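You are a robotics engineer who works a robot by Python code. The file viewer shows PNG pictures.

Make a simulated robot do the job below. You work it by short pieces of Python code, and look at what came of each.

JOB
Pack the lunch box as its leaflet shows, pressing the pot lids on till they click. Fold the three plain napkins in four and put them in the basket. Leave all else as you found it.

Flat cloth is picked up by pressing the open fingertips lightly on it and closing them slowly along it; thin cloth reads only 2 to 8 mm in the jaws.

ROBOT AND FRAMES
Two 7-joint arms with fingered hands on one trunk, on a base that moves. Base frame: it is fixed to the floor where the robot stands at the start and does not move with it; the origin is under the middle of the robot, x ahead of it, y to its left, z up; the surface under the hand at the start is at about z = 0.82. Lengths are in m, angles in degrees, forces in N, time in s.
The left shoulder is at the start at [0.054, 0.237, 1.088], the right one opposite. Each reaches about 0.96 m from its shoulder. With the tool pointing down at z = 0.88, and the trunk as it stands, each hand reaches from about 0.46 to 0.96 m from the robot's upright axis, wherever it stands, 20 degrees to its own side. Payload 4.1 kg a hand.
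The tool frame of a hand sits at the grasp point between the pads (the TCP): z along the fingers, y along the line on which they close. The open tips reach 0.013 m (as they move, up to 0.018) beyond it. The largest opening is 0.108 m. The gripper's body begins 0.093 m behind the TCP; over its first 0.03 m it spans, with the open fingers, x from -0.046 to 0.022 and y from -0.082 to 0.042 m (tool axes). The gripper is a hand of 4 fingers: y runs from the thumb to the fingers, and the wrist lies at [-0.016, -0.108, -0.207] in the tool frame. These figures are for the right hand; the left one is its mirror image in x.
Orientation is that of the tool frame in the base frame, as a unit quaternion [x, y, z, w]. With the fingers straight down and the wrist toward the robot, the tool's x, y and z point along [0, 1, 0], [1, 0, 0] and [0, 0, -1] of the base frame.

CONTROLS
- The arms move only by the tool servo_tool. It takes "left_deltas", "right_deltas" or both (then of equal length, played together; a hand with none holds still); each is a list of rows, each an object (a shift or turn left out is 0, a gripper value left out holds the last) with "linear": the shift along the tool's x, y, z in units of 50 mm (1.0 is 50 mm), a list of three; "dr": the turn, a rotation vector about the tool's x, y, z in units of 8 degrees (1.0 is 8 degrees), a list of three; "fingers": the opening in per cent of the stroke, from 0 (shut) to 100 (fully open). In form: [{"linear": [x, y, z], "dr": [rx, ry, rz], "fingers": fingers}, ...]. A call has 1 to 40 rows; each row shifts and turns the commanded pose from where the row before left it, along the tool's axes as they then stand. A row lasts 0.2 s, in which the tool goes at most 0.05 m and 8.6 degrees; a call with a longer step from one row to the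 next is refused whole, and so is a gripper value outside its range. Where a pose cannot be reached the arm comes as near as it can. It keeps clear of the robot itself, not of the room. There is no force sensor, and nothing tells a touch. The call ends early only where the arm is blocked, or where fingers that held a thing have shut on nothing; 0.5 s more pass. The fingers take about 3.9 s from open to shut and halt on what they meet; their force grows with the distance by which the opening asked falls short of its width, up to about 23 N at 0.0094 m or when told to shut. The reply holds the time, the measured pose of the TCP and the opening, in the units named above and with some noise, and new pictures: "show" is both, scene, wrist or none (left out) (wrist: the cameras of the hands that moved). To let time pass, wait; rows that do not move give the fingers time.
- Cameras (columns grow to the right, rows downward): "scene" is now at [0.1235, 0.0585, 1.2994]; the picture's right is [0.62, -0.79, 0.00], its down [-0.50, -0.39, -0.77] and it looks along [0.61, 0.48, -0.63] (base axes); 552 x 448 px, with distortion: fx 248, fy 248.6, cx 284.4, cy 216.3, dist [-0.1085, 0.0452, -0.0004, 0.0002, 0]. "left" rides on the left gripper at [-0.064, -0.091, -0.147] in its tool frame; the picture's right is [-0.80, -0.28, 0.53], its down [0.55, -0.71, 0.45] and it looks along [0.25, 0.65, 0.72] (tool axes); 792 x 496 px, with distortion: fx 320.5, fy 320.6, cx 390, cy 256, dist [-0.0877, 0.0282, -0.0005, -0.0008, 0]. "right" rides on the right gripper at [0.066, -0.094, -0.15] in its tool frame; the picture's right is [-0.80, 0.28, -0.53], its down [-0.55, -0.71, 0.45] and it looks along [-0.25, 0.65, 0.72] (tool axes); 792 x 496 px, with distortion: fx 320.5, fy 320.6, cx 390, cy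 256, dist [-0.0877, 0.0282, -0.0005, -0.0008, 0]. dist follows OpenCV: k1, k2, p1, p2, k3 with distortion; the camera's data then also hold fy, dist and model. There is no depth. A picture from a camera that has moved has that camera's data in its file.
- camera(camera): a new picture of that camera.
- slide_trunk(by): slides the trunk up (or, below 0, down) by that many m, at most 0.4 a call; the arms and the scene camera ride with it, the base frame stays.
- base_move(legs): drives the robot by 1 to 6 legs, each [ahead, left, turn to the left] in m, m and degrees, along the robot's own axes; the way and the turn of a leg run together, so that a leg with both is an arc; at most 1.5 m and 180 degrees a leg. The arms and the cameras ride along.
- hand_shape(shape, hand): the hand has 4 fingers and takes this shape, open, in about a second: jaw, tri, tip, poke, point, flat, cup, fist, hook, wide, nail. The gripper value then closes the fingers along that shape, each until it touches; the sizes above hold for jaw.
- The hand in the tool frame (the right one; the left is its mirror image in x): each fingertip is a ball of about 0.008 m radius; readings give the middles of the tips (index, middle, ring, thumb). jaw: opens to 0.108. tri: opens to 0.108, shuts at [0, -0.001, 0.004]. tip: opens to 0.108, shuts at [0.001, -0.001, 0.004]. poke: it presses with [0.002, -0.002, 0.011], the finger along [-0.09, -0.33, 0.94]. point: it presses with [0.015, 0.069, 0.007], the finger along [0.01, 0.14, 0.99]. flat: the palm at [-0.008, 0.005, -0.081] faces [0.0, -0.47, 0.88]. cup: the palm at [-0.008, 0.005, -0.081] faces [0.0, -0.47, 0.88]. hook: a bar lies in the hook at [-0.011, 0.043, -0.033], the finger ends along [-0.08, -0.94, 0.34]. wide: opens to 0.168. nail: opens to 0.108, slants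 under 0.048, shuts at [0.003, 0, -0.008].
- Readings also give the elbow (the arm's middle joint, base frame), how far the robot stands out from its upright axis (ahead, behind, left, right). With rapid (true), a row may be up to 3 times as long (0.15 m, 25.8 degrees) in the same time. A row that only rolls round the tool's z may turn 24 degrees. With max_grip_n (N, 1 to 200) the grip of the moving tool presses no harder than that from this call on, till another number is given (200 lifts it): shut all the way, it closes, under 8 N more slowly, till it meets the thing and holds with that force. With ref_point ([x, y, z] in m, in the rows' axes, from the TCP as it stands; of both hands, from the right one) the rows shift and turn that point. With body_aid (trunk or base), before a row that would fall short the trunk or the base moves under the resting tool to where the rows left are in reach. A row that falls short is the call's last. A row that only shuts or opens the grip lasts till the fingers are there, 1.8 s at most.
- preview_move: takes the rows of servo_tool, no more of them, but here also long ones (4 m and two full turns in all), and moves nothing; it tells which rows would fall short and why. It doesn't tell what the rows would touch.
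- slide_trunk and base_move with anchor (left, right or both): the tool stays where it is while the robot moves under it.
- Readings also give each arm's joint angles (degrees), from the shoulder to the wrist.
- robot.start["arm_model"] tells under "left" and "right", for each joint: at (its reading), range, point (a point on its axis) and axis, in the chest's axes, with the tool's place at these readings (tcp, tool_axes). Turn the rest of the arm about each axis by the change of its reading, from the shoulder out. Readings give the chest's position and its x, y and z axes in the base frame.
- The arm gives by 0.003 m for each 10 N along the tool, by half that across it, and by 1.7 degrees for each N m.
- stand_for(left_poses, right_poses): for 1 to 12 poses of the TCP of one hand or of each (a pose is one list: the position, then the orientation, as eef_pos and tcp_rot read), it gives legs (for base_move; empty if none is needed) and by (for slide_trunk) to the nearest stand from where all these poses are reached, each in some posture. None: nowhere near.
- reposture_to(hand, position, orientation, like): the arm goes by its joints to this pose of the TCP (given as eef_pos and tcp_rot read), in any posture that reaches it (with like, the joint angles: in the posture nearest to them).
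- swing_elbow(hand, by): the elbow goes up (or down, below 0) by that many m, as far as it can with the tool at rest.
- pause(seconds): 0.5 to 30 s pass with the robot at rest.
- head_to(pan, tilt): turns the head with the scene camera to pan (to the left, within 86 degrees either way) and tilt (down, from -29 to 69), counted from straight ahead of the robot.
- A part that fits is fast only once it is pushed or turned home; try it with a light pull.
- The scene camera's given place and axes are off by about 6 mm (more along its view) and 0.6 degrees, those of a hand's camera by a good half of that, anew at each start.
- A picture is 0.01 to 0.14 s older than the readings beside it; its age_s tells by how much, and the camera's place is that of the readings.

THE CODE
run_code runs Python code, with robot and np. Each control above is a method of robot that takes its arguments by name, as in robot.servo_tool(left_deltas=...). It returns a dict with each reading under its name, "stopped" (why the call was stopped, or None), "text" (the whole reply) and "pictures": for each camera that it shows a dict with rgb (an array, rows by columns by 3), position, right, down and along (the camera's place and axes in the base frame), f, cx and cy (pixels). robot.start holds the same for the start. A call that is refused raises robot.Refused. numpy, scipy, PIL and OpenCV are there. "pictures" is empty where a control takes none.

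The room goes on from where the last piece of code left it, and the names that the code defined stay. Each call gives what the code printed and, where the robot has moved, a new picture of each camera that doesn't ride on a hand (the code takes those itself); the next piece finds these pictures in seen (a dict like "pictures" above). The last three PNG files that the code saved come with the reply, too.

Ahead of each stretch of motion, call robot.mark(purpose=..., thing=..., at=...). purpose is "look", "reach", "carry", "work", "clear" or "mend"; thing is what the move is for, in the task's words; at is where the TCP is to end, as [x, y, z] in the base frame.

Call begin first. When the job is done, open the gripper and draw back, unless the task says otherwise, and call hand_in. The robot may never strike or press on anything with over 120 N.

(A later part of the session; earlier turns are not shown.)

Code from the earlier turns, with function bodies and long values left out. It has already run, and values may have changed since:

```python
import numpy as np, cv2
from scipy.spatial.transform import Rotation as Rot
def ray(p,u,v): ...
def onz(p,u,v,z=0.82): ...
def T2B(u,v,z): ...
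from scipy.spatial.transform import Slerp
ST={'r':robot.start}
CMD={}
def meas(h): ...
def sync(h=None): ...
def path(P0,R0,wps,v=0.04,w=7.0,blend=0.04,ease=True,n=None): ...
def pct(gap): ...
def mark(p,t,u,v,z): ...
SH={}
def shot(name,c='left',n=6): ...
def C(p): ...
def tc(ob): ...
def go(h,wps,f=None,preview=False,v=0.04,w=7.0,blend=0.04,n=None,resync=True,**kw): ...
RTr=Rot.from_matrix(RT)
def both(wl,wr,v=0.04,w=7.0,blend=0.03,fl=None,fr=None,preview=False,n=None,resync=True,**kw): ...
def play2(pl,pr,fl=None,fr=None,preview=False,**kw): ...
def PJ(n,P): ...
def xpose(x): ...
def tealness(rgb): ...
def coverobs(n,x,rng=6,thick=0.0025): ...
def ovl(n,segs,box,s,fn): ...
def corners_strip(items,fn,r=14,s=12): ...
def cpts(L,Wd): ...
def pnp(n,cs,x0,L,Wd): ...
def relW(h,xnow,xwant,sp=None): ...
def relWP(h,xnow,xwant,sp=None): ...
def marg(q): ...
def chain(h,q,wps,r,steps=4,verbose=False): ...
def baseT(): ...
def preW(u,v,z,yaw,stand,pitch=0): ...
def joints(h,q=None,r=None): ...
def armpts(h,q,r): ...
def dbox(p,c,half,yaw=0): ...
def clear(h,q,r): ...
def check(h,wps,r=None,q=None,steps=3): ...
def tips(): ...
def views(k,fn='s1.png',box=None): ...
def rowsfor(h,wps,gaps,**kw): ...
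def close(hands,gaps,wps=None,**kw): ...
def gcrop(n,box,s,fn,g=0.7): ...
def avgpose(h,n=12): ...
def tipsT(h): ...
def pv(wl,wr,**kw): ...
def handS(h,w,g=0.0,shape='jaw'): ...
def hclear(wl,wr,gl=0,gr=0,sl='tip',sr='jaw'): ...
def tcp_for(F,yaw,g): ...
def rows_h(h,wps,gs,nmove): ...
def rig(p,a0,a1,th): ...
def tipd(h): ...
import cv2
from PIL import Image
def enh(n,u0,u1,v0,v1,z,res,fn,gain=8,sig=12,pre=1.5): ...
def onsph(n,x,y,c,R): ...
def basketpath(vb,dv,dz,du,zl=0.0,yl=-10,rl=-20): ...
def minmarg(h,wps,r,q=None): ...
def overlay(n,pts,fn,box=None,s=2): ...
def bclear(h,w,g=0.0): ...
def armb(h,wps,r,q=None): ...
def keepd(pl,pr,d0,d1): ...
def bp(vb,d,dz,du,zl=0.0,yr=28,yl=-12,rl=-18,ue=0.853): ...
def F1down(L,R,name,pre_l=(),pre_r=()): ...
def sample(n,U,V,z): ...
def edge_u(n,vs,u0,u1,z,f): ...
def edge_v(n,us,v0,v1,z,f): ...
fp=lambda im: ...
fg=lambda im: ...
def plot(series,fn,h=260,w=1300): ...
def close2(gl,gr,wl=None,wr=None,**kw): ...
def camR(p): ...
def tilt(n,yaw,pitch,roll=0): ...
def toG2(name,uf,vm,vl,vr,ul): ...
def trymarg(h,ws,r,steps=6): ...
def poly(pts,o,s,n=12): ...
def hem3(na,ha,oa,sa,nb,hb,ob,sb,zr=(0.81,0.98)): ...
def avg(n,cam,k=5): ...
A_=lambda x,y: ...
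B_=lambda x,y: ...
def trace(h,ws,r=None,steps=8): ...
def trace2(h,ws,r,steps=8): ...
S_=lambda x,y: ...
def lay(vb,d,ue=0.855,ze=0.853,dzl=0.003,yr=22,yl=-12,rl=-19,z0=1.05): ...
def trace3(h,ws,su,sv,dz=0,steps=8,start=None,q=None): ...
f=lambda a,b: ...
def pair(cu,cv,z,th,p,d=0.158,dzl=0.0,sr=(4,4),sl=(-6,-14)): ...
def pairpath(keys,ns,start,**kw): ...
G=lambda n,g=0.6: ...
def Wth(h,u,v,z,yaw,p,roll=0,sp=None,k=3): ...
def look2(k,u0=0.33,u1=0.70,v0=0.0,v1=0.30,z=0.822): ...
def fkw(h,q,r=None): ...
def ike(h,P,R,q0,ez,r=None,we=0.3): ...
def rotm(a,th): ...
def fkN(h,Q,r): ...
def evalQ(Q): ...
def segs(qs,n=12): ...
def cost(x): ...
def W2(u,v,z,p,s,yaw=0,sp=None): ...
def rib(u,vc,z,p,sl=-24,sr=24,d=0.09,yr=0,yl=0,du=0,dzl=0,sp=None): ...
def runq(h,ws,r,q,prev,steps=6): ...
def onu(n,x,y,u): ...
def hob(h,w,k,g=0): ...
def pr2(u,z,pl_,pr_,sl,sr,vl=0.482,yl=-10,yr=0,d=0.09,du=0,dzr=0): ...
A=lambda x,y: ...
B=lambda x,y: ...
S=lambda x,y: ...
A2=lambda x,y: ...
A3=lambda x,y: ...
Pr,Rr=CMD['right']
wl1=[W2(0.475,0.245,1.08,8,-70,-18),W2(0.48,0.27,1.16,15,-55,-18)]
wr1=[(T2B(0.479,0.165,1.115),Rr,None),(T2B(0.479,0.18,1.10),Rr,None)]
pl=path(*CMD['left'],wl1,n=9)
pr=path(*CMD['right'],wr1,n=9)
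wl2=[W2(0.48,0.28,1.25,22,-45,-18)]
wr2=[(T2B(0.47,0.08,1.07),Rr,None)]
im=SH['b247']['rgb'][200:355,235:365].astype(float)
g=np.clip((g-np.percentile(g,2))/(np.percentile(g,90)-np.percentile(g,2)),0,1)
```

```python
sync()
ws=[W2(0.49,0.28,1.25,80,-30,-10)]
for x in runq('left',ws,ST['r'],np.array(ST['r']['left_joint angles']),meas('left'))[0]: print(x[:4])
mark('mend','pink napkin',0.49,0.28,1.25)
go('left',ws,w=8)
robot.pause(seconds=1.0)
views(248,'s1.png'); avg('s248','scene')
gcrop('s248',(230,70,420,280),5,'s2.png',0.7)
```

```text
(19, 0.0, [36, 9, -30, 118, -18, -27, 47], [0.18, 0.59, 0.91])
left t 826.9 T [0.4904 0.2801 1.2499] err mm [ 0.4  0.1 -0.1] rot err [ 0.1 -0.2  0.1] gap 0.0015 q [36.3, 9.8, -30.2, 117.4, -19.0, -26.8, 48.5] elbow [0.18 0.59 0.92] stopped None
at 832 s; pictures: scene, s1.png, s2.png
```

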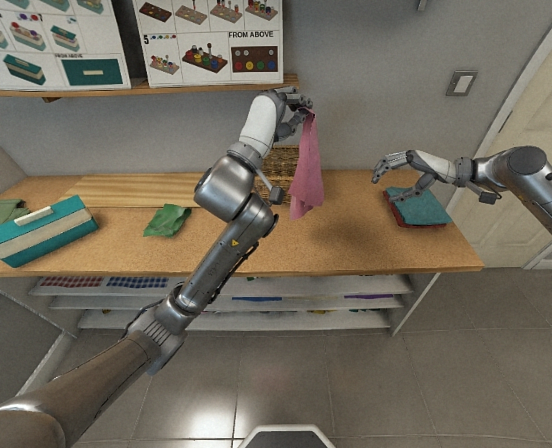

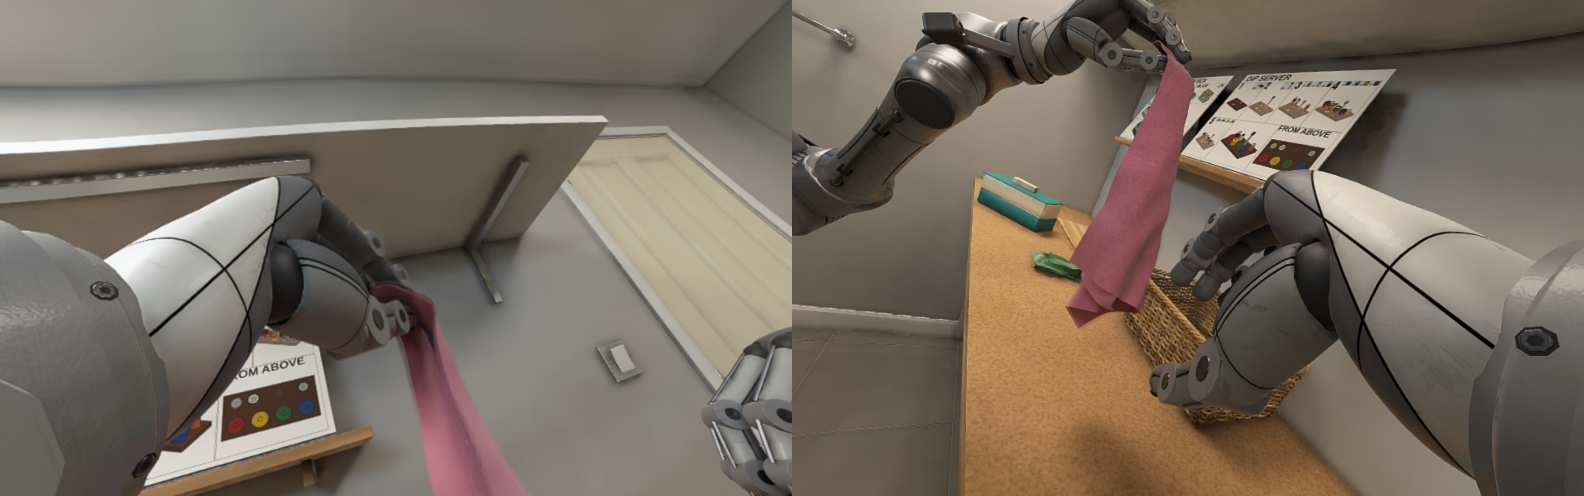

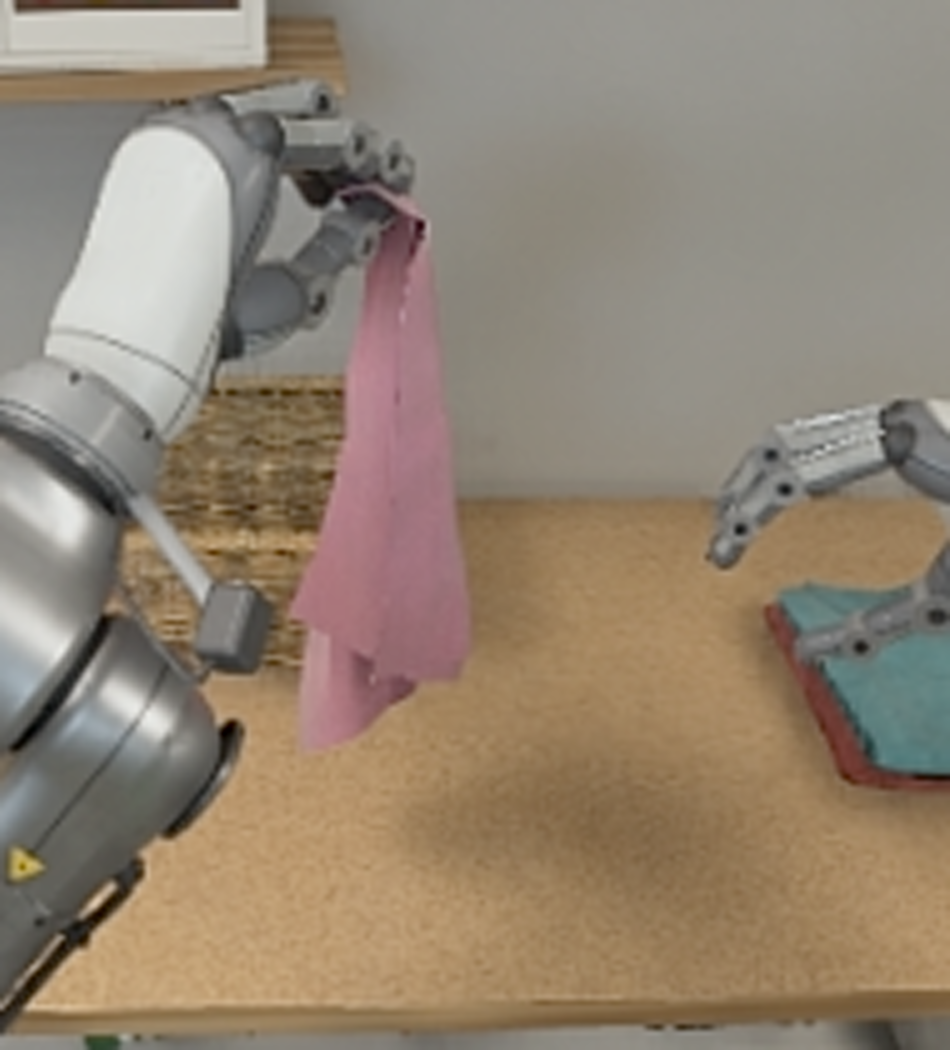

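```python
avg('b248','right',6); avg('s248','scene',10)
def enh(n,box,s,fn,lo=2,hi=92):
    x0,y0,x1,y1=box; im=SH[n]['rgb'][y0:y1,x0:x1].astype(float); a,b=np.percentile(im.mean(2),[lo,hi]); im=np.clip((im-a*0.8)/(b*1.25-a*0.8),0,1)
    Image.fromarray(cv2.resize((im*255).astype(np.uint8),None,fx=s,fy=s,interpolation=cv2.INTER_CUBIC)).save(fn)
enh('b248',(260,190,380,335),7,'s1.png'); enh('s248',(275,150,340,230),13,'s2.png')
```

```text
at 832 s; pictures: s1.png, s2.png
```

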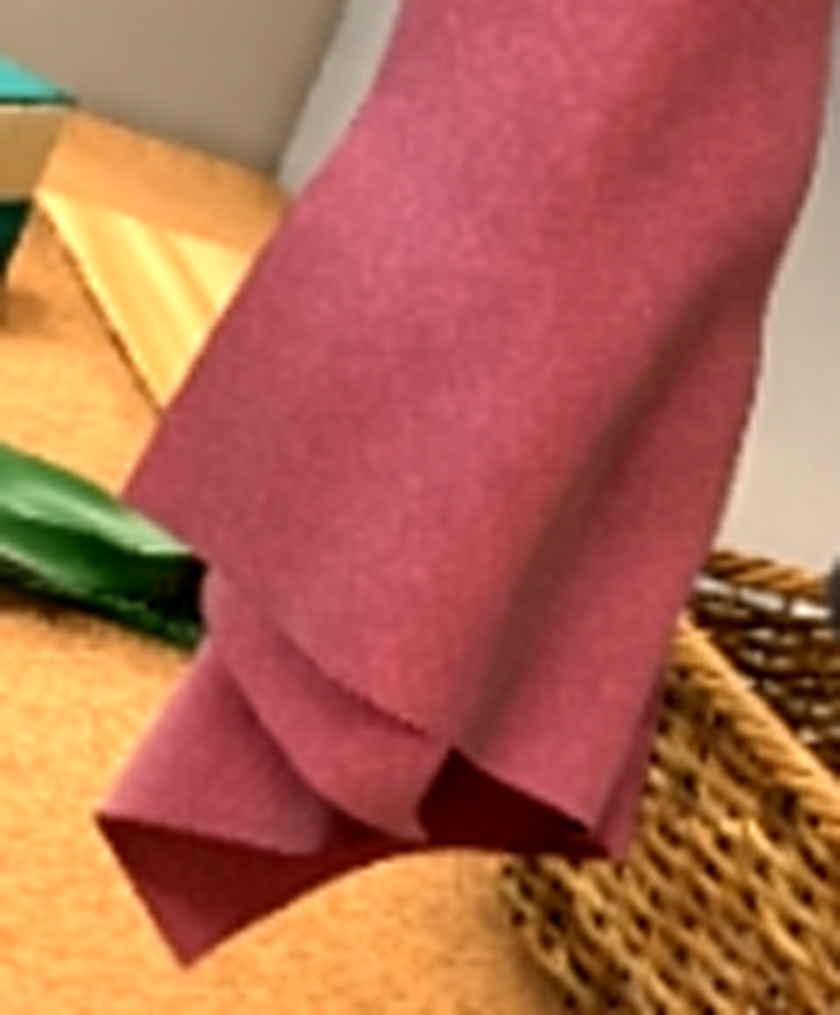

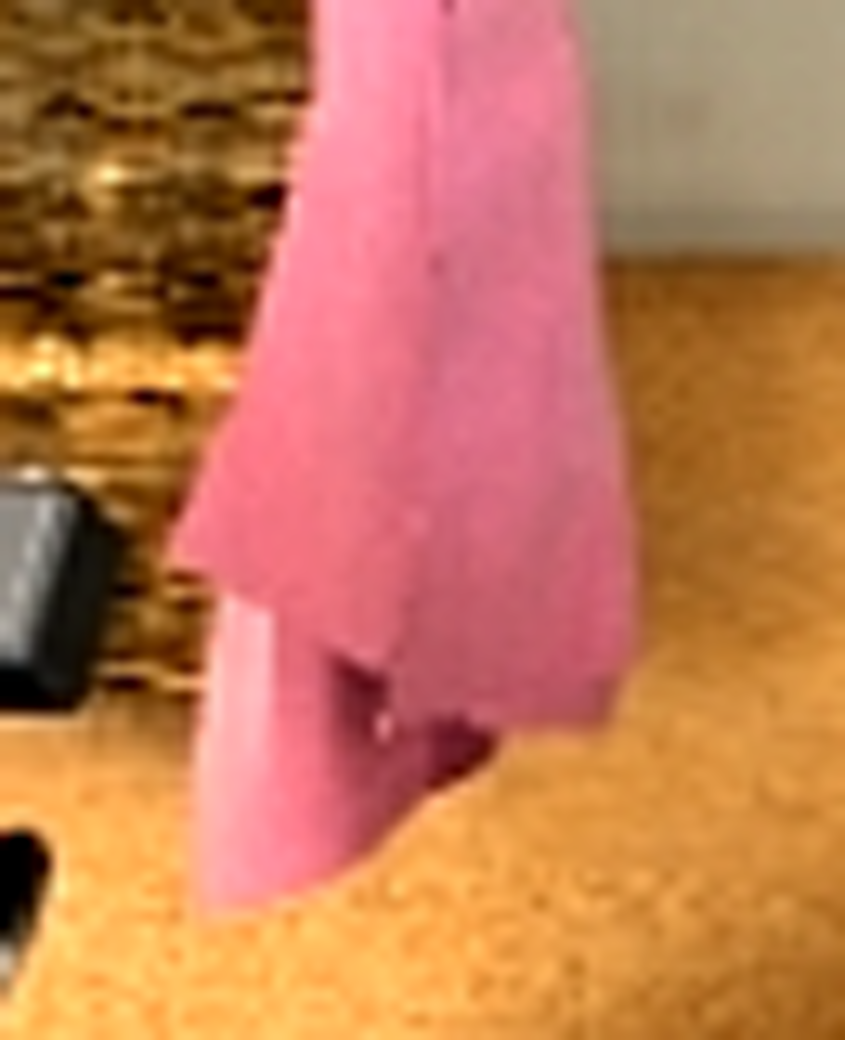

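```python
B=lambda x,y:('b248',260+x/7,190+y/7); S=lambda x,y:('s248',275+x/13,150+y/13)
tc([B(125,500),S(385,730)]); tc([B(125,500),S(385,665)]); tc([B(125,500),S(170,565)])
print('hem pts'); tc([B(450,745),S(610,725)]); tc([B(100,815),S(205,915)]); tc([B(185,965),S(205,915)])
def onv(n,x,y,v):
    a=np.array(C(n)['position']); d=ray(C(n),x,y); return (a+d*(v-a[1])/d[1]).round(3)
for v in (0.25,0.27,0.29): print(v,onv(*B(125,500),v),onv(*B(205,600),v),onv(*B(290,200),v))
```

```text
[0.4675 0.2718 1.0162] [array([-1.4,  0.9]), array([-0. , -0.7])]
[0.4712 0.2714 1.0213] [array([ 3.7, -2.4]), array([0.1, 1.8])]
[0.4924 0.3111 1.0157] [array([11.1, -7.9]), array([0.5, 6.2])]
hem pts
[0.5008 0.2226 1.0017] [array([-9.9,  6.3]), array([ 0. , -4.4])]
[0.4956 0.305  0.9436] [array([-2.2,  1.5]), array([-0.1, -1.1])]
[0.5223 0.3038 0.9167] [array([-1.3,  0.9]), array([-0.1, -0.6])]
0.25 [0.46  0.25  1.026] [0.477 0.25  1.013] [0.466 0.25  1.074]
0.27 [0.468 0.27  1.018] [0.486 0.27  1.005] [0.474 0.27  1.07 ]
0.29 [0.475 0.29  1.011] [0.494 0.29  0.997] [0.482 0.29  1.065]
at 832 s; pictures: none, as the robot has not moved
```

```python
sync()
def WR(u,v,z,zdir,ydir,sp=None):
    z_=np.array(zdir,float); z_/=np.linalg.norm(z_); y_=np.array(ydir,float); y_-=z_*(y_@z_); y_/=np.linalg.norm(y_)
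    return (T2B(u,v,z),RTr*Rot.from_matrix(np.c_[np.cross(y_,z_),y_,z_]),sp)
Pl,Rl=CMD['left']
for ang in (35,45):
    wl1=[(T2B(0.51,0.32,1.25),Rot.from_euler('z',ang,degrees=True)*Rl,None)]
    o,qL=runq('left',wl1,ST['r'],np.array(ST['r']['left_joint angles']),meas('left')); print(ang,o[0][:4])
    c0=Rot.from_euler('z',ang,degrees=True).apply([0.468-0.49,0.272-0.28,0])+[0.51,0.32,1.016]; print(c0)
    for hd,dn in ((5,-20),(15,-20),(15,-35)):
        d=np.array([np.cos(np.radians(hd))*np.cos(np.radians(dn)),np.sin(np.radians(hd))*np.cos(np.radians(dn)),np.sin(np.radians(dn))]); y=[-np.sin(np.radians(hd)),np.cos(np.radians(hd)),0]
        p=c0+[0.015,0,0.015]; wr1=[WR(*(p-0.07*d),d,y),WR(*p,d,y)]
        o,qR=runq('right',wr1,ST['r'],np.array(ST['r']['right_joint angles']),meas('right'))
        A_=armpts('left',qL,ST['r']); Hh,Hr=handS('right',wr1[0],0.03); B_=armpts('right',qR,ST['r'])+list(zip(Hh,Hr))
        print('  ',hd,dn,[x[:4] for x in o],hclear(wl1[0],wr1[0],0,0.03,'jaw','jaw')[0],round(min(np.linalg.norm(a-b)-ra-rb for a,ra in A_ for b,rb in B_),3))
```

```text
35 (11, 0.0, [32, -12, -24, 110, -62, -37, 48], [0.13, 0.45, 0.9])
[0.49656727 0.3008281  1.016     ]
   5 -20 [(7, 0.0, [34, 35, -45, 136, 14, -59, -38], [0.16, -0.09, 0.95]), (10, 0.0, [36, 34, -44, 124, 17, -50, -42], [0.18, -0.08, 0.96])] 0.014 -0.023
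   15 -20 [(8, 0.0, [32, 40, -38, 136, 33, -50, -51], [0.15, -0.12, 0.97]), (10, 0.0, [36, 37, -40, 124, 36, -44, -56], [0.17, -0.1, 0.97])] 0.026 -0.0
   15 -35 [(10, 0.0, [45, 45, -39, 134, 50, -58, -41], [0.2, -0.13, 1.04]), (12, 0.0, [46, 41, -42, 122, 50, -52, -48], [0.21, -0.11, 1.03])] 0.005 0.008
45 (8, 0.0, [33, -15, -25, 104, -77, -43, 55], [0.13, 0.43, 0.91])
[0.50010051 0.2987868  1.016     ]
   5 -20 [(7, 0.0, [34, 35, -44, 136, 14, -58, -38], [0.16, -0.09, 0.95]), (10, 0.0, [36, 34, -44, 124, 18, -49, -42], [0.18, -0.08, 0.96])] 0.006 -0.039
   15 -20 [(8, 0.0, [32, 40, -38, 136, 33, -50, -52], [0.15, -0.12, 0.97]), (10, 0.0, [36, 37, -40, 123, 36, -43, -57], [0.17, -0.1, 0.97])] 0.015 -0.023
   15 -35 [(11, 0.0, [45, 45, -39, 133, 51, -58, -41], [0.2, -0.13, 1.04]), (13, 0.0, [46, 41, -42, 121, 51, -52, -49], [0.21, -0.11, 1.03])] -0.015 -0.004
at 832 s; pictures: none, as the robot has not moved
```

```python
for ang,ul in ((30,0.53),(40,0.53)):
    wl1=[(T2B(ul,0.335,1.26),Rot.from_euler('z',ang,degrees=True)*Rl,None)]
    o,qL=runq('left',wl1,ST['r'],np.array(ST['r']['left_joint angles']),meas('left')); print(ang,o[0][:4])
    c0=Rot.from_euler('z',ang,degrees=True).apply([0.468-0.49,0.272-0.28,0])+[ul,0.335,1.026]; print(c0)
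    for hd,dn in ((5,0),(15,0),(10,12),(20,12)):
        d=np.array([np.cos(np.radians(hd))*np.cos(np.radians(dn)),np.sin(np.radians(hd))*np.cos(np.radians(dn)),np.sin(np.radians(dn))]); y=[-np.sin(np.radians(hd)),np.cos(np.radians(hd)),0]
        p=c0+[0.015,0,0.015]; wr1=[WR(*(p-0.06*d),d,y),WR(*p,d,y)]
        o,qR=runq('right',wr1,ST['r'],np.array(ST['r']['right_joint angles']),meas('right'))
        A_=armpts('left',qL,ST['r']); Hh,Hr=handS('right',wr1[0],0.03); B_=armpts('right',qR,ST['r'])+list(zip(Hh,Hr))
        print('  ',hd,dn,[x[:4] for x in o][1],hclear(wl1[0],wr1[0],0,0.03,'jaw','jaw')[0],round(min(np.linalg.norm(a-b)-ra-rb for a,ra in A_ for b,rb in B_),3))
```

```text
30 (16, 0.0, [35, -7, -22, 111, -50, -36, 45], [0.16, 0.48, 0.91])
[0.51494744 0.3170718  1.026     ]
   5 0 (20, 0.0, [27, 23, -40, 116, 2, -32, -57], [0.13, -0.03, 0.9]) 0.07 0.024
   15 0 (18, 0.0, [29, 29, -38, 118, 25, -26, -72], [0.14, -0.06, 0.92]) 0.08 0.033
   10 12 (24, 0.0, [23, 21, -37, 113, 11, -16, -77], [0.1, -0.02, 0.88]) 0.096 0.047
   20 12 (23, 0.0, [28, 32, -41, 114, 39, -9, -92], [0.13, -0.08, 0.93]) 0.107 0.058
40 (11, 0.0, [35, -12, -22, 106, -66, -39, 51], [0.15, 0.45, 0.91])
[0.51828932 0.31473032 1.026     ]
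   5 0 (20, 0.0, [27, 23, -40, 116, 3, -32, -57], [0.13, -0.03, 0.9]) 0.062 0.009
   15 0 (18, 0.0, [29, 29, -38, 117, 26, -26, -72], [0.14, -0.06, 0.92]) 0.072 0.02
   10 12 (24, 0.0, [23, 22, -37, 113, 12, -15, -77], [0.11, -0.02, 0.88]) 0.091 0.034
   20 12 (23, 0.0, [29, 33, -41, 114, 40, -8, -92], [0.14, -0.08, 0.93]) 0.097 0.047
at 832 s; pictures: none, as the robot has not moved
```

```python
def dirv(hd,dn): return np.array([np.cos(np.radians(hd))*np.cos(np.radians(dn)),np.sin(np.radians(hd))*np.cos(np.radians(dn)),np.sin(np.radians(dn))]),np.array([-np.sin(np.radians(hd)),np.cos(np.radians(hd)),0])
wl1=[(T2B(0.53,0.335,1.26),Rot.from_euler('z',35,degrees=True)*Rl,None)]
d,y=dirv(12,5); p=np.array([0.53,0.316,1.04])
wr1=[WR(0.43,0.2,1.04,*dirv(35,-15)),WR(*(p-0.08*d),d,y)]
print([x[:4] for x in runq('right',wr1,ST['r'],np.array(ST['r']['right_joint angles']),meas('right'))[0]])
pl=path(*CMD['left'],wl1,n=14); pr=path(*CMD['right'],wr1,n=14)
c=min(hclear(a,b,0,0.046,'jaw','jaw')[0] for a,b in zip(pl,pr)); print(c); assert c>0.03
mark('reach','pink napkin',*p)
play2(pl,pr,fr=pct(0.03))
robot.pause(seconds=0.8)
views(249,'s1.png'); avg('s249','scene')
gcrop('s249',(220,80,380,260),6,'s2.png',0.7)
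```

```text
[(13, 0.0, [20, 48, -12, 131, 94, -49, -106], [0.07, -0.18, 0.97]), (9, 0.0, [10, 12, -26, 132, 32, -40, -102], [0.02, 0.03, 0.84])]
0.075
Traceback (most recent call last):
  File "code412", line 10, in <module>
    play2(pl,pr,fr=pct(0.03))
    ~~~~~^^^^^^^^^^^^^^^^^^^^
  File "code71", line 12, in play2
    r=upd(robot.servo_tool(left_deltas=rl,right_deltas=rr,**kw));CMD['left']=pl[-1];CMD['right']=pr[-1];rep('left');rep('right')
          ~~~~~~~~~~~~~~~~^^^^^^^^^^^^^^^^^^^^^^^^^^^^^^^^^^^^^
Refused: row 2 steps farther than a row can; nothing moved
at 832 s; pictures: scene
```

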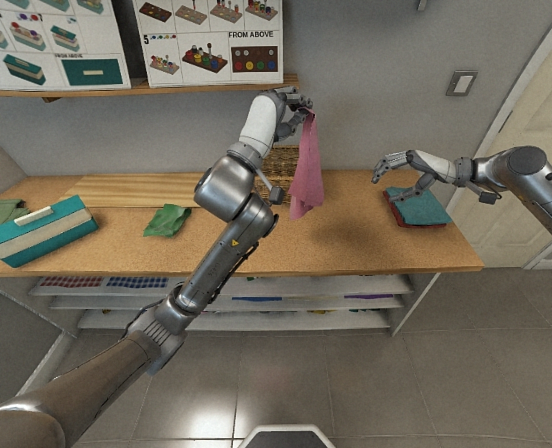

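```python
Rn=WR(*(p-0.08*d),d,y)[1]; Rmid=Slerp([0,1],Rot.concatenate([CMD['right'][1],Rn]))(0.6)
wr1=[(T2B(0.445,0.2,1.045),Rmid,None),WR(*(p-0.08*d),d,y)]
print([x[:4] for x in runq('right',wr1,ST['r'],np.array(ST['r']['right_joint angles']),meas('right'))[0]])
n=len(path(*CMD['right'],wr1)); print(n)
pl=path(*CMD['left'],wl1,n=n); pr=path(*CMD['right'],wr1,n=n)
c=min(hclear(a,b,0,0.046,'jaw','jaw')[0] for a,b in zip(pl,pr)); print(c); assert c>0.03
play2(pl,pr,fr=pct(0.03))
robot.pause(seconds=0.8)
views(249,'s1.png'); avg('s249','scene')
gcrop('s249',(220,80,380,260),6,'s2.png',0.7)
```

```text
[(8, 0.0, [17, 44, -22, 136, 47, -38, -43], [0.06, -0.16, 0.94]), (8, 0.0, [16, 27, -39, 128, 11, -26, -72], [0.06, -0.06, 0.87])]
16
0.07
left t 835.9 T [0.5303 0.335  1.2606] err mm [0.3 0.  0.6] rot err [ 0.1  0.4 -0.4] gap 0.0 q [44.1, 10.6, -37.2, 109.4, -55.1, -56.6, 66.5] elbow [0.22 0.58 0.95] stopped None
right t 835.9 T [0.4505 0.2996 1.0333] err mm [-1.5  0.2  0.3] rot err [0.2 0.3 0.2] gap 0.0298 q [15.7, 28.0, -39.2, 128.5, 9.9, -25.2, -69.8] elbow [ 0.05 -0.06  0.88] stopped None
at 837 s; pictures: scene, s1.png, s2.png
```

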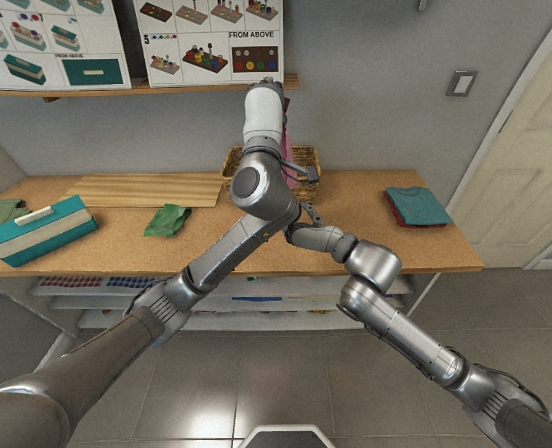

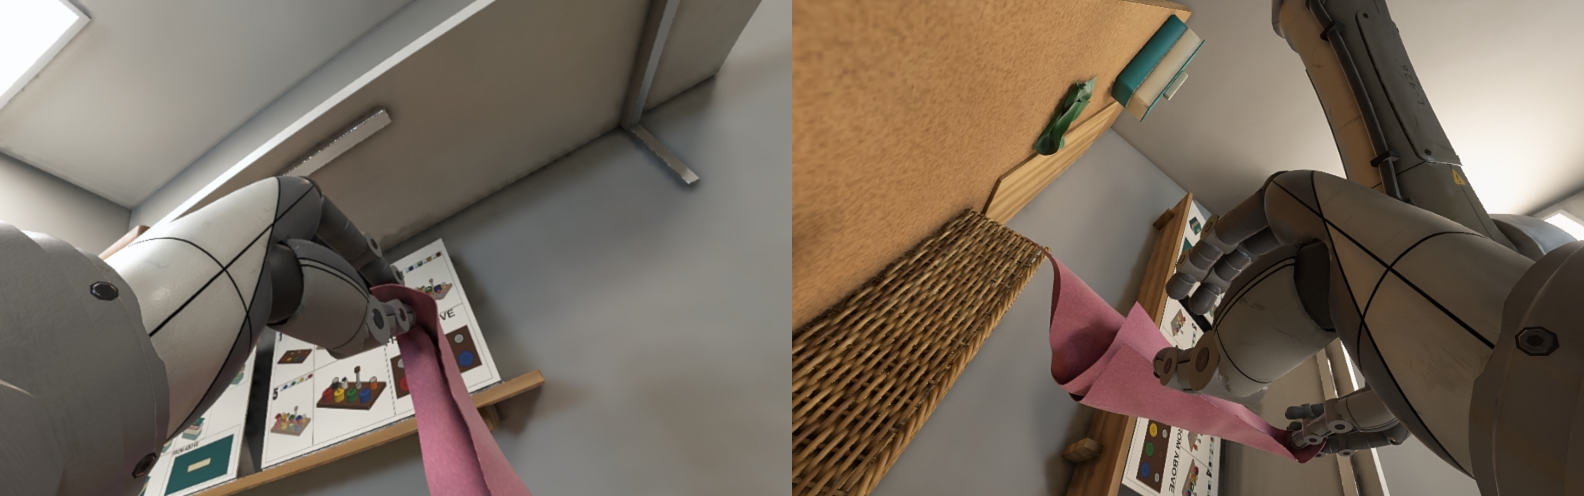

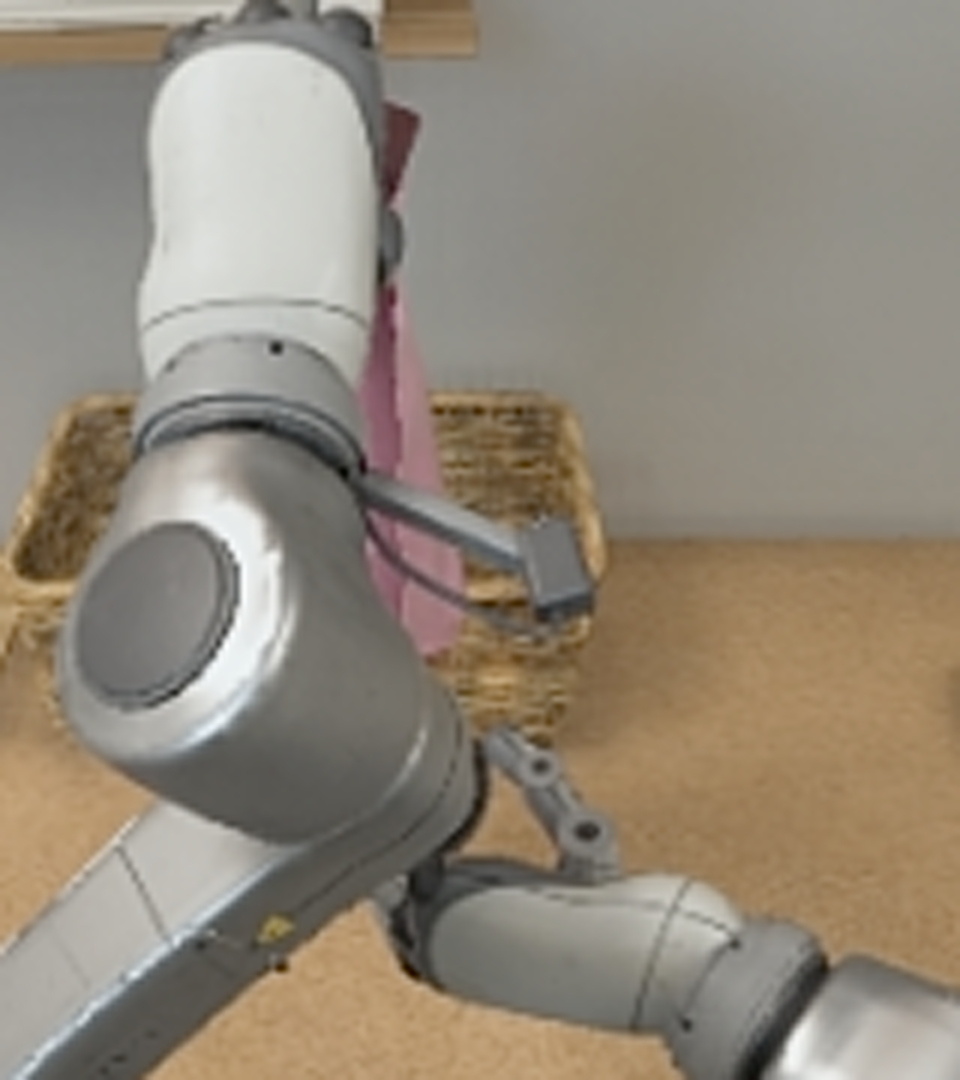

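```python
print(tipd('left')[1]); avg('b249','right',5)
print(PJ('b249',np.array([0.517,0.316,1.026])),PJ('b249',np.array([0.53,0.316,1.04])),PJ('s249',np.array([0.517,0.316,1.026])), C('b249')['position'])
enh('b249',(240,235,440,445),5,'s1.png',2,85)
```

```text
[0.0134 0.0143]
[[325.33872199 340.42614706]] [[331.54737041 356.60302921]] [[286.90090352 190.73940187]] [0.33368857 0.18274806 0.95615895]
at 837 s; pictures: s1.png
```

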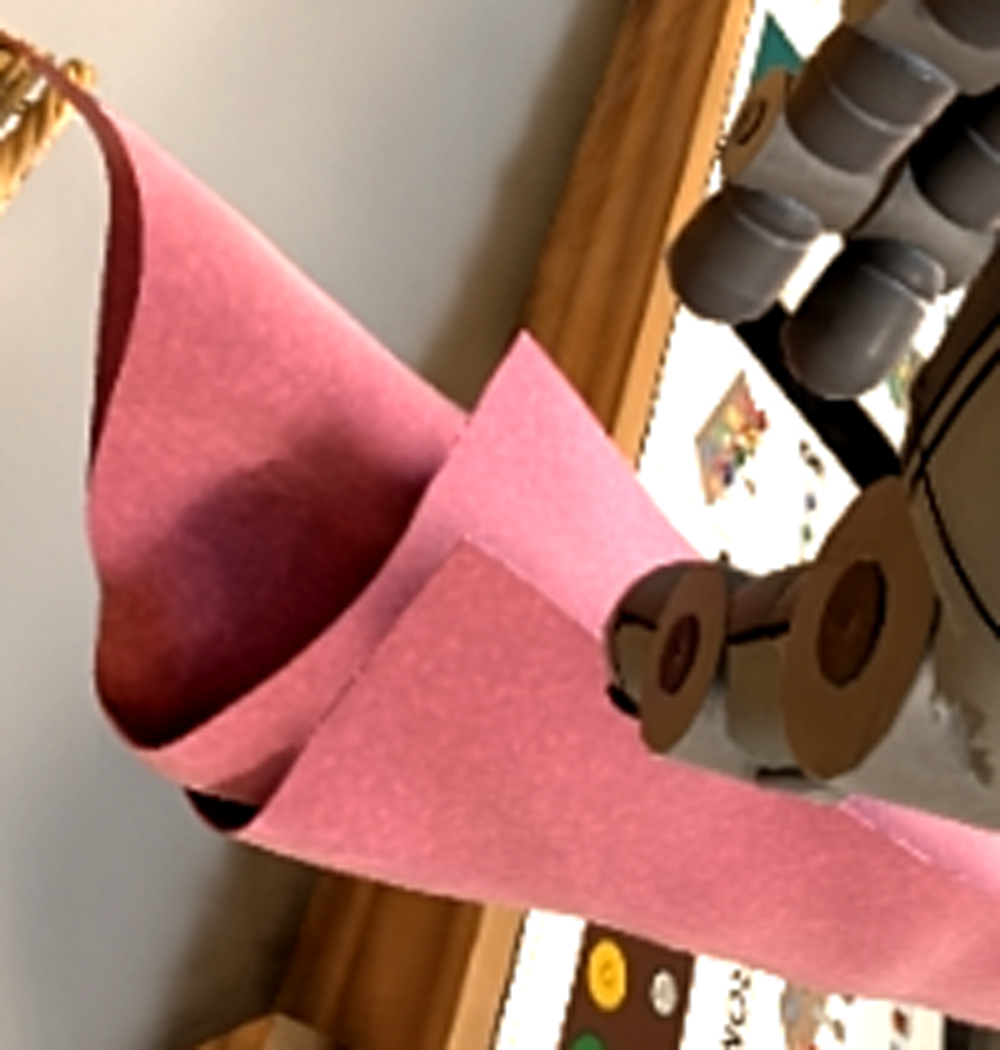

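```python
go('right',[WR(*(p-0.04*d+[0,-0.003,0.003]),d,y,0.02)])
avg('b250','right',5); print(tipsT('right'))
enh('b250',(240,235,440,445),5,'s1.png',2,85)
```

```text
right t 838.2 T [0.4916 0.305  1.0395] err mm [ 0.6  0.2 -0. ] rot err [-0.2 -0.1  0.1] gap 0.0298 q [21.4, 28.1, -38.9, 122.6, 12.4, -23.4, -69.0] elbow [ 0.09 -0.06  0.89] stopped None
[[0.4912 0.3268 1.031 ]
 [0.4902 0.3283 1.0486]
 [0.4851 0.3285 1.0662]
 [0.4994 0.2823 1.0414]]
at 838 s; pictures: scene, s1.png
```

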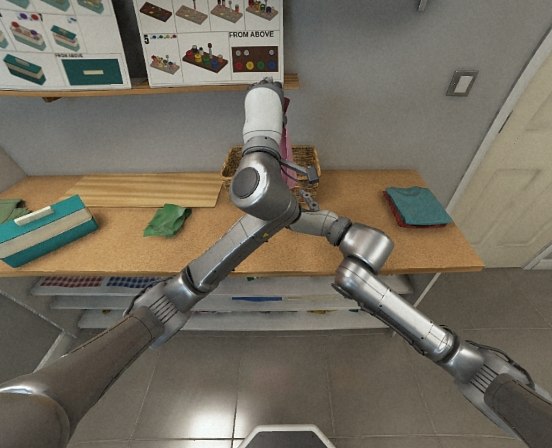

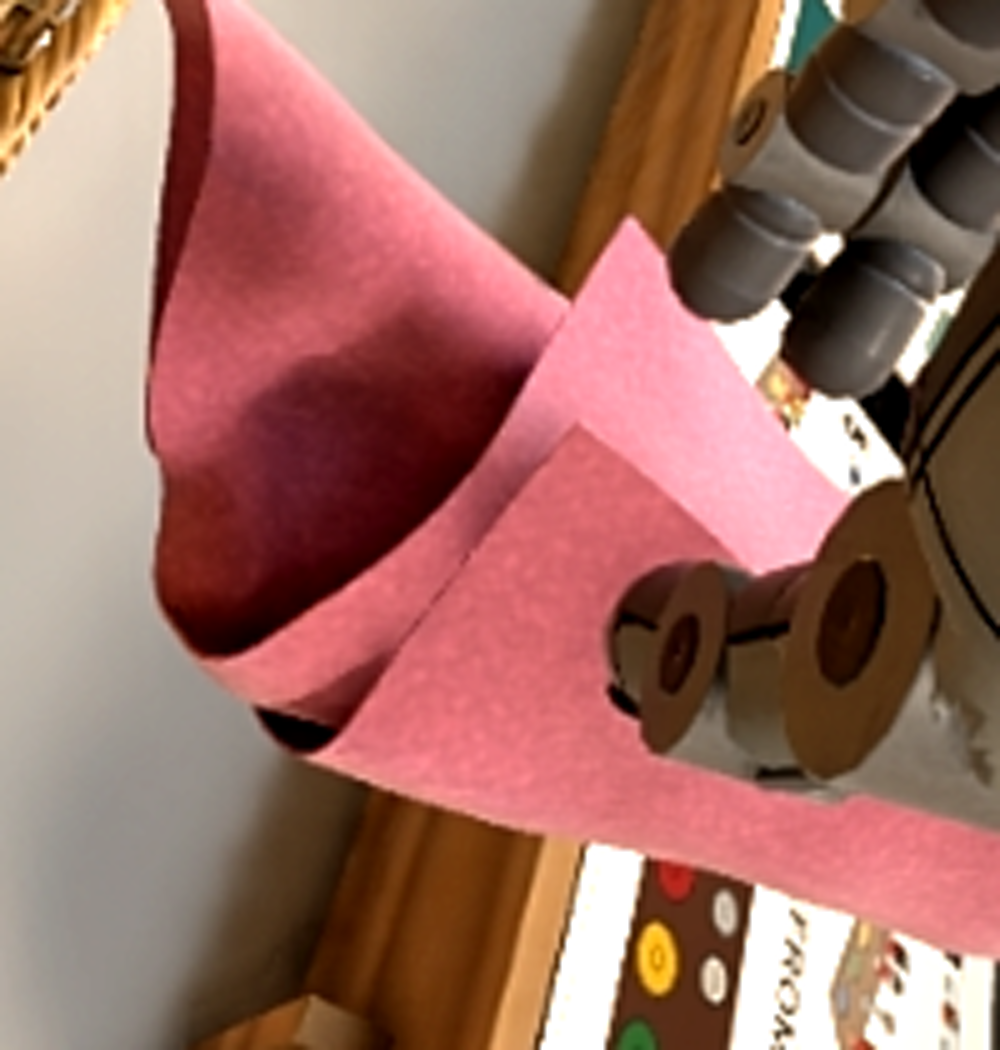

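```python
B1=lambda x,y:('b249',240+x/5,235+y/5); B2_=lambda x,y:('b250',240+x/5,235+y/5)
tc([B1(468,538),B2_(578,422)]); tc([B1(525,332),B2_(630,217)]); tc([B1(235,832),B2_(305,752)]); tc([B1(150,748),B2_(222,657)]); tc([B1(385,575),B2_(478,465)])
```

```text
[0.5278 0.3262 1.0366] [array([-0.4, -0.4]), array([0.5, 0.4])]
[0.5352 0.3755 1.0378] [array([0.1, 0.1]), array([-0.1, -0.1])]
[0.5727 0.2909 1.0342] [array([-0.7, -0.7]), array([0.8, 0.8])]
[0.5603 0.2902 1.0142] [array([-0., -0.]), array([0., 0.])]
[0.5437 0.3238 1.0318] [array([-0.6, -0.5]), array([0.7, 0.6])]
at 838 s; pictures: none, as the robot has not moved
```

```python
d2,y2=dirv(-5,8)
ws=[WR(0.505,0.318,1.047,*dirv(2,7),0.015),WR(0.538,0.314,1.052,d2,y2,0.01)]
o,qR=runq('right',ws,ST['r'],np.array(ST['r']['right_joint angles']),meas('right')); print([x[:4] for x in o])
A_=armpts('left',np.array(ST['r']['left_joint angles']),ST['r']); Hh,Hr=handS('right',ws[1],0.04); B_=armpts('right',qR,ST['r'])+list(zip(Hh,Hr))
c=(hclear((CMD['left'][0],CMD['left'][1]),ws[1],0,0.04,'jaw','jaw')[0],round(min(np.linalg.norm(a-b)-ra-rb for a,ra in A_ for b,rb in B_),3)); print(c); assert min(c)>0.012
go('right',ws,f=pct(0.04)); print(tipsT('right'))
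avg('b251','right',5); shot('a251','left')
enh('b251',(270,215,470,425),5,'s1.png',2,85)
```

```text
[(22, 0.0, [19, 14, -36, 119, -2, -30, -71], [0.08, 0.03, 0.86]), (26, 0.0, [20, 6, -32, 113, -9, -30, -72], [0.08, 0.07, 0.85])]
(0.083, np.float64(0.034))
right t 840.8 T [0.5382 0.3134 1.0518] err mm [ 0.2 -0.6 -0.2] rot err [-0.   0.  -0.2] gap 0.0383 q [19.8, 6.6, -32.2, 113.2, -9.2, -30.6, -71.2] elbow [0.08 0.07 0.86] stopped None
[[0.5457 0.3407 1.0432]
 [0.5437 0.3404 1.0617]
 [0.5379 0.3413 1.0786]
 [0.539  0.2854 1.0544]]
at 841 s; pictures: scene, s1.png
```

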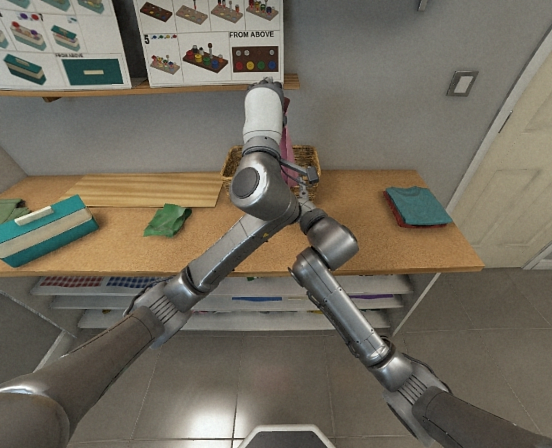

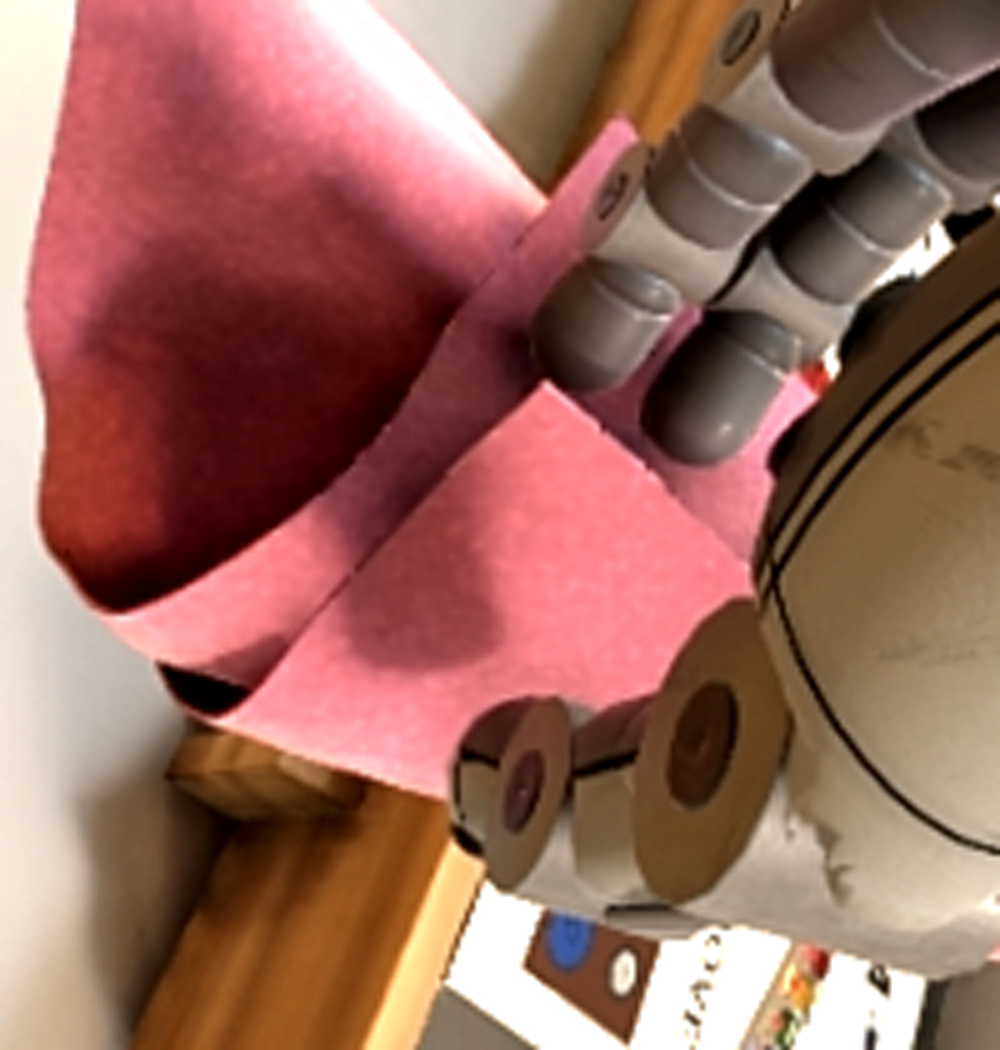

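```python
B3=lambda x,y:('b251',270+x/5,215+y/5)
print(PJ('b251',np.array([0.528,0.326,1.037])),B3(548,380),PJ('b251',np.array([0.535,0.3755,1.038])),B3(620,118))
tc([B1(468,538),B2_(578,422),B3(548,380)])
for zz in (1.03,1.037,1.044): print(zz,np.round(onz(C('b251'),*B3(548,380)[1:],zz),3),np.round(onz(C('b251'),*B3(620,118)[1:],zz),3),np.round(onz(C('b251'),*B3(350,575)[1:],zz),3))
```

```text
[[389.08045374 285.68956159]] ('b251', 379.6, 291.0) [[409.31261869 229.17606822]] ('b251', 394.0, 238.6)
[0.5121 0.3119 1.0282] [array([-3.7,  1.3]), array([-0.6, -0.3]), array([ 6.3, -0.6])]
1.03 [0.522 0.316 1.03 ] [0.533 0.359 1.03 ] [0.546 0.297 1.03 ]
1.037 [0.536 0.325 1.037] [0.548 0.373 1.037] [0.563 0.304 1.037]
1.044 [0.55  0.334 1.044] [0.564 0.386 1.044] [0.58  0.311 1.044]
at 841 s; pictures: none, as the robot has not moved
```

```python
close(['right'],[0.034,0.029,0.024,0.02,0.016,0.012],wps={'right':[WR(0.549,0.307,1.053,d2,y2)]}); print(tipsT('right'))
avg('b252','right',4)
enh('b252',(270,215,470,425),5,'s1.png',2,85)
```

```text
right t 843.2 T [0.5495 0.3058 1.0529] err mm [ 0.5 -1.2 -0.1] rot err [-0.   0.  -0.2] gap 0.0104 q [21.1, 7.8, -31.3, 112.0, -7.8, -29.8, -70.7] elbow [0.09 0.07 0.86] stopped None
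[[0.5544 0.3155 1.0456]
 [0.5522 0.3165 1.0631]
 [0.5475 0.3159 1.0803]
 [0.5491 0.3022 1.0511]]
at 845 s; pictures: scene, s1.png
```

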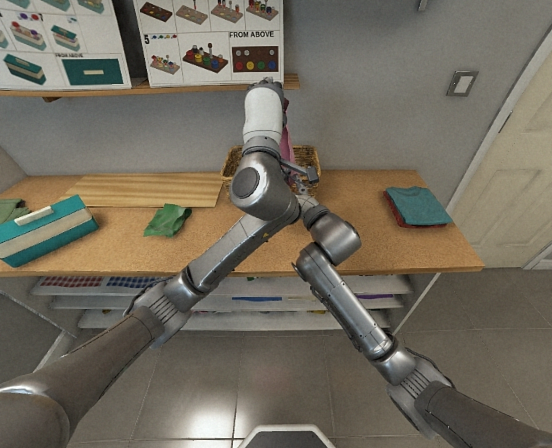

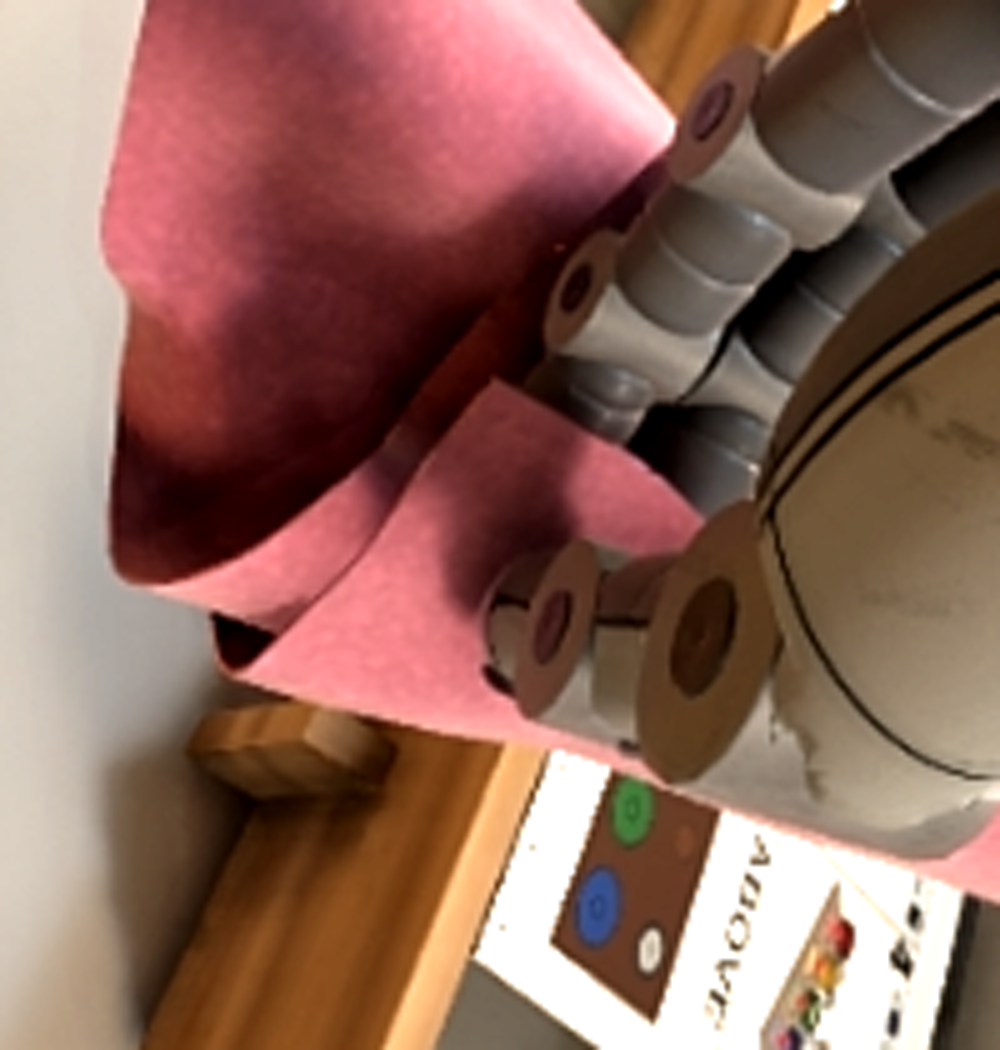

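```python
close(['right'],[0.006,0.0,0.0]); print(tipd('right'))
avg('b253','right',4)
enh('b253',(270,215,470,425),5,'s1.png',2,85)
```

```text
right t 846.0 T [0.5494 0.3059 1.0529] err mm [ 0.4 -1.1 -0.1] rot err [-0.   0.  -0.2] gap 0.005 q [21.1, 7.8, -31.3, 112.0, -7.8, -29.8, -70.7] elbow [0.09 0.07 0.86] stopped None
(array([[0.5549, 0.314 , 1.0459],
       [0.5508, 0.3127, 1.0632],
       [0.5474, 0.3114, 1.0788],
       [0.549 , 0.3035, 1.0508]]), array([0.013 , 0.0155]))
at 848 s; pictures: scene, s1.png
```

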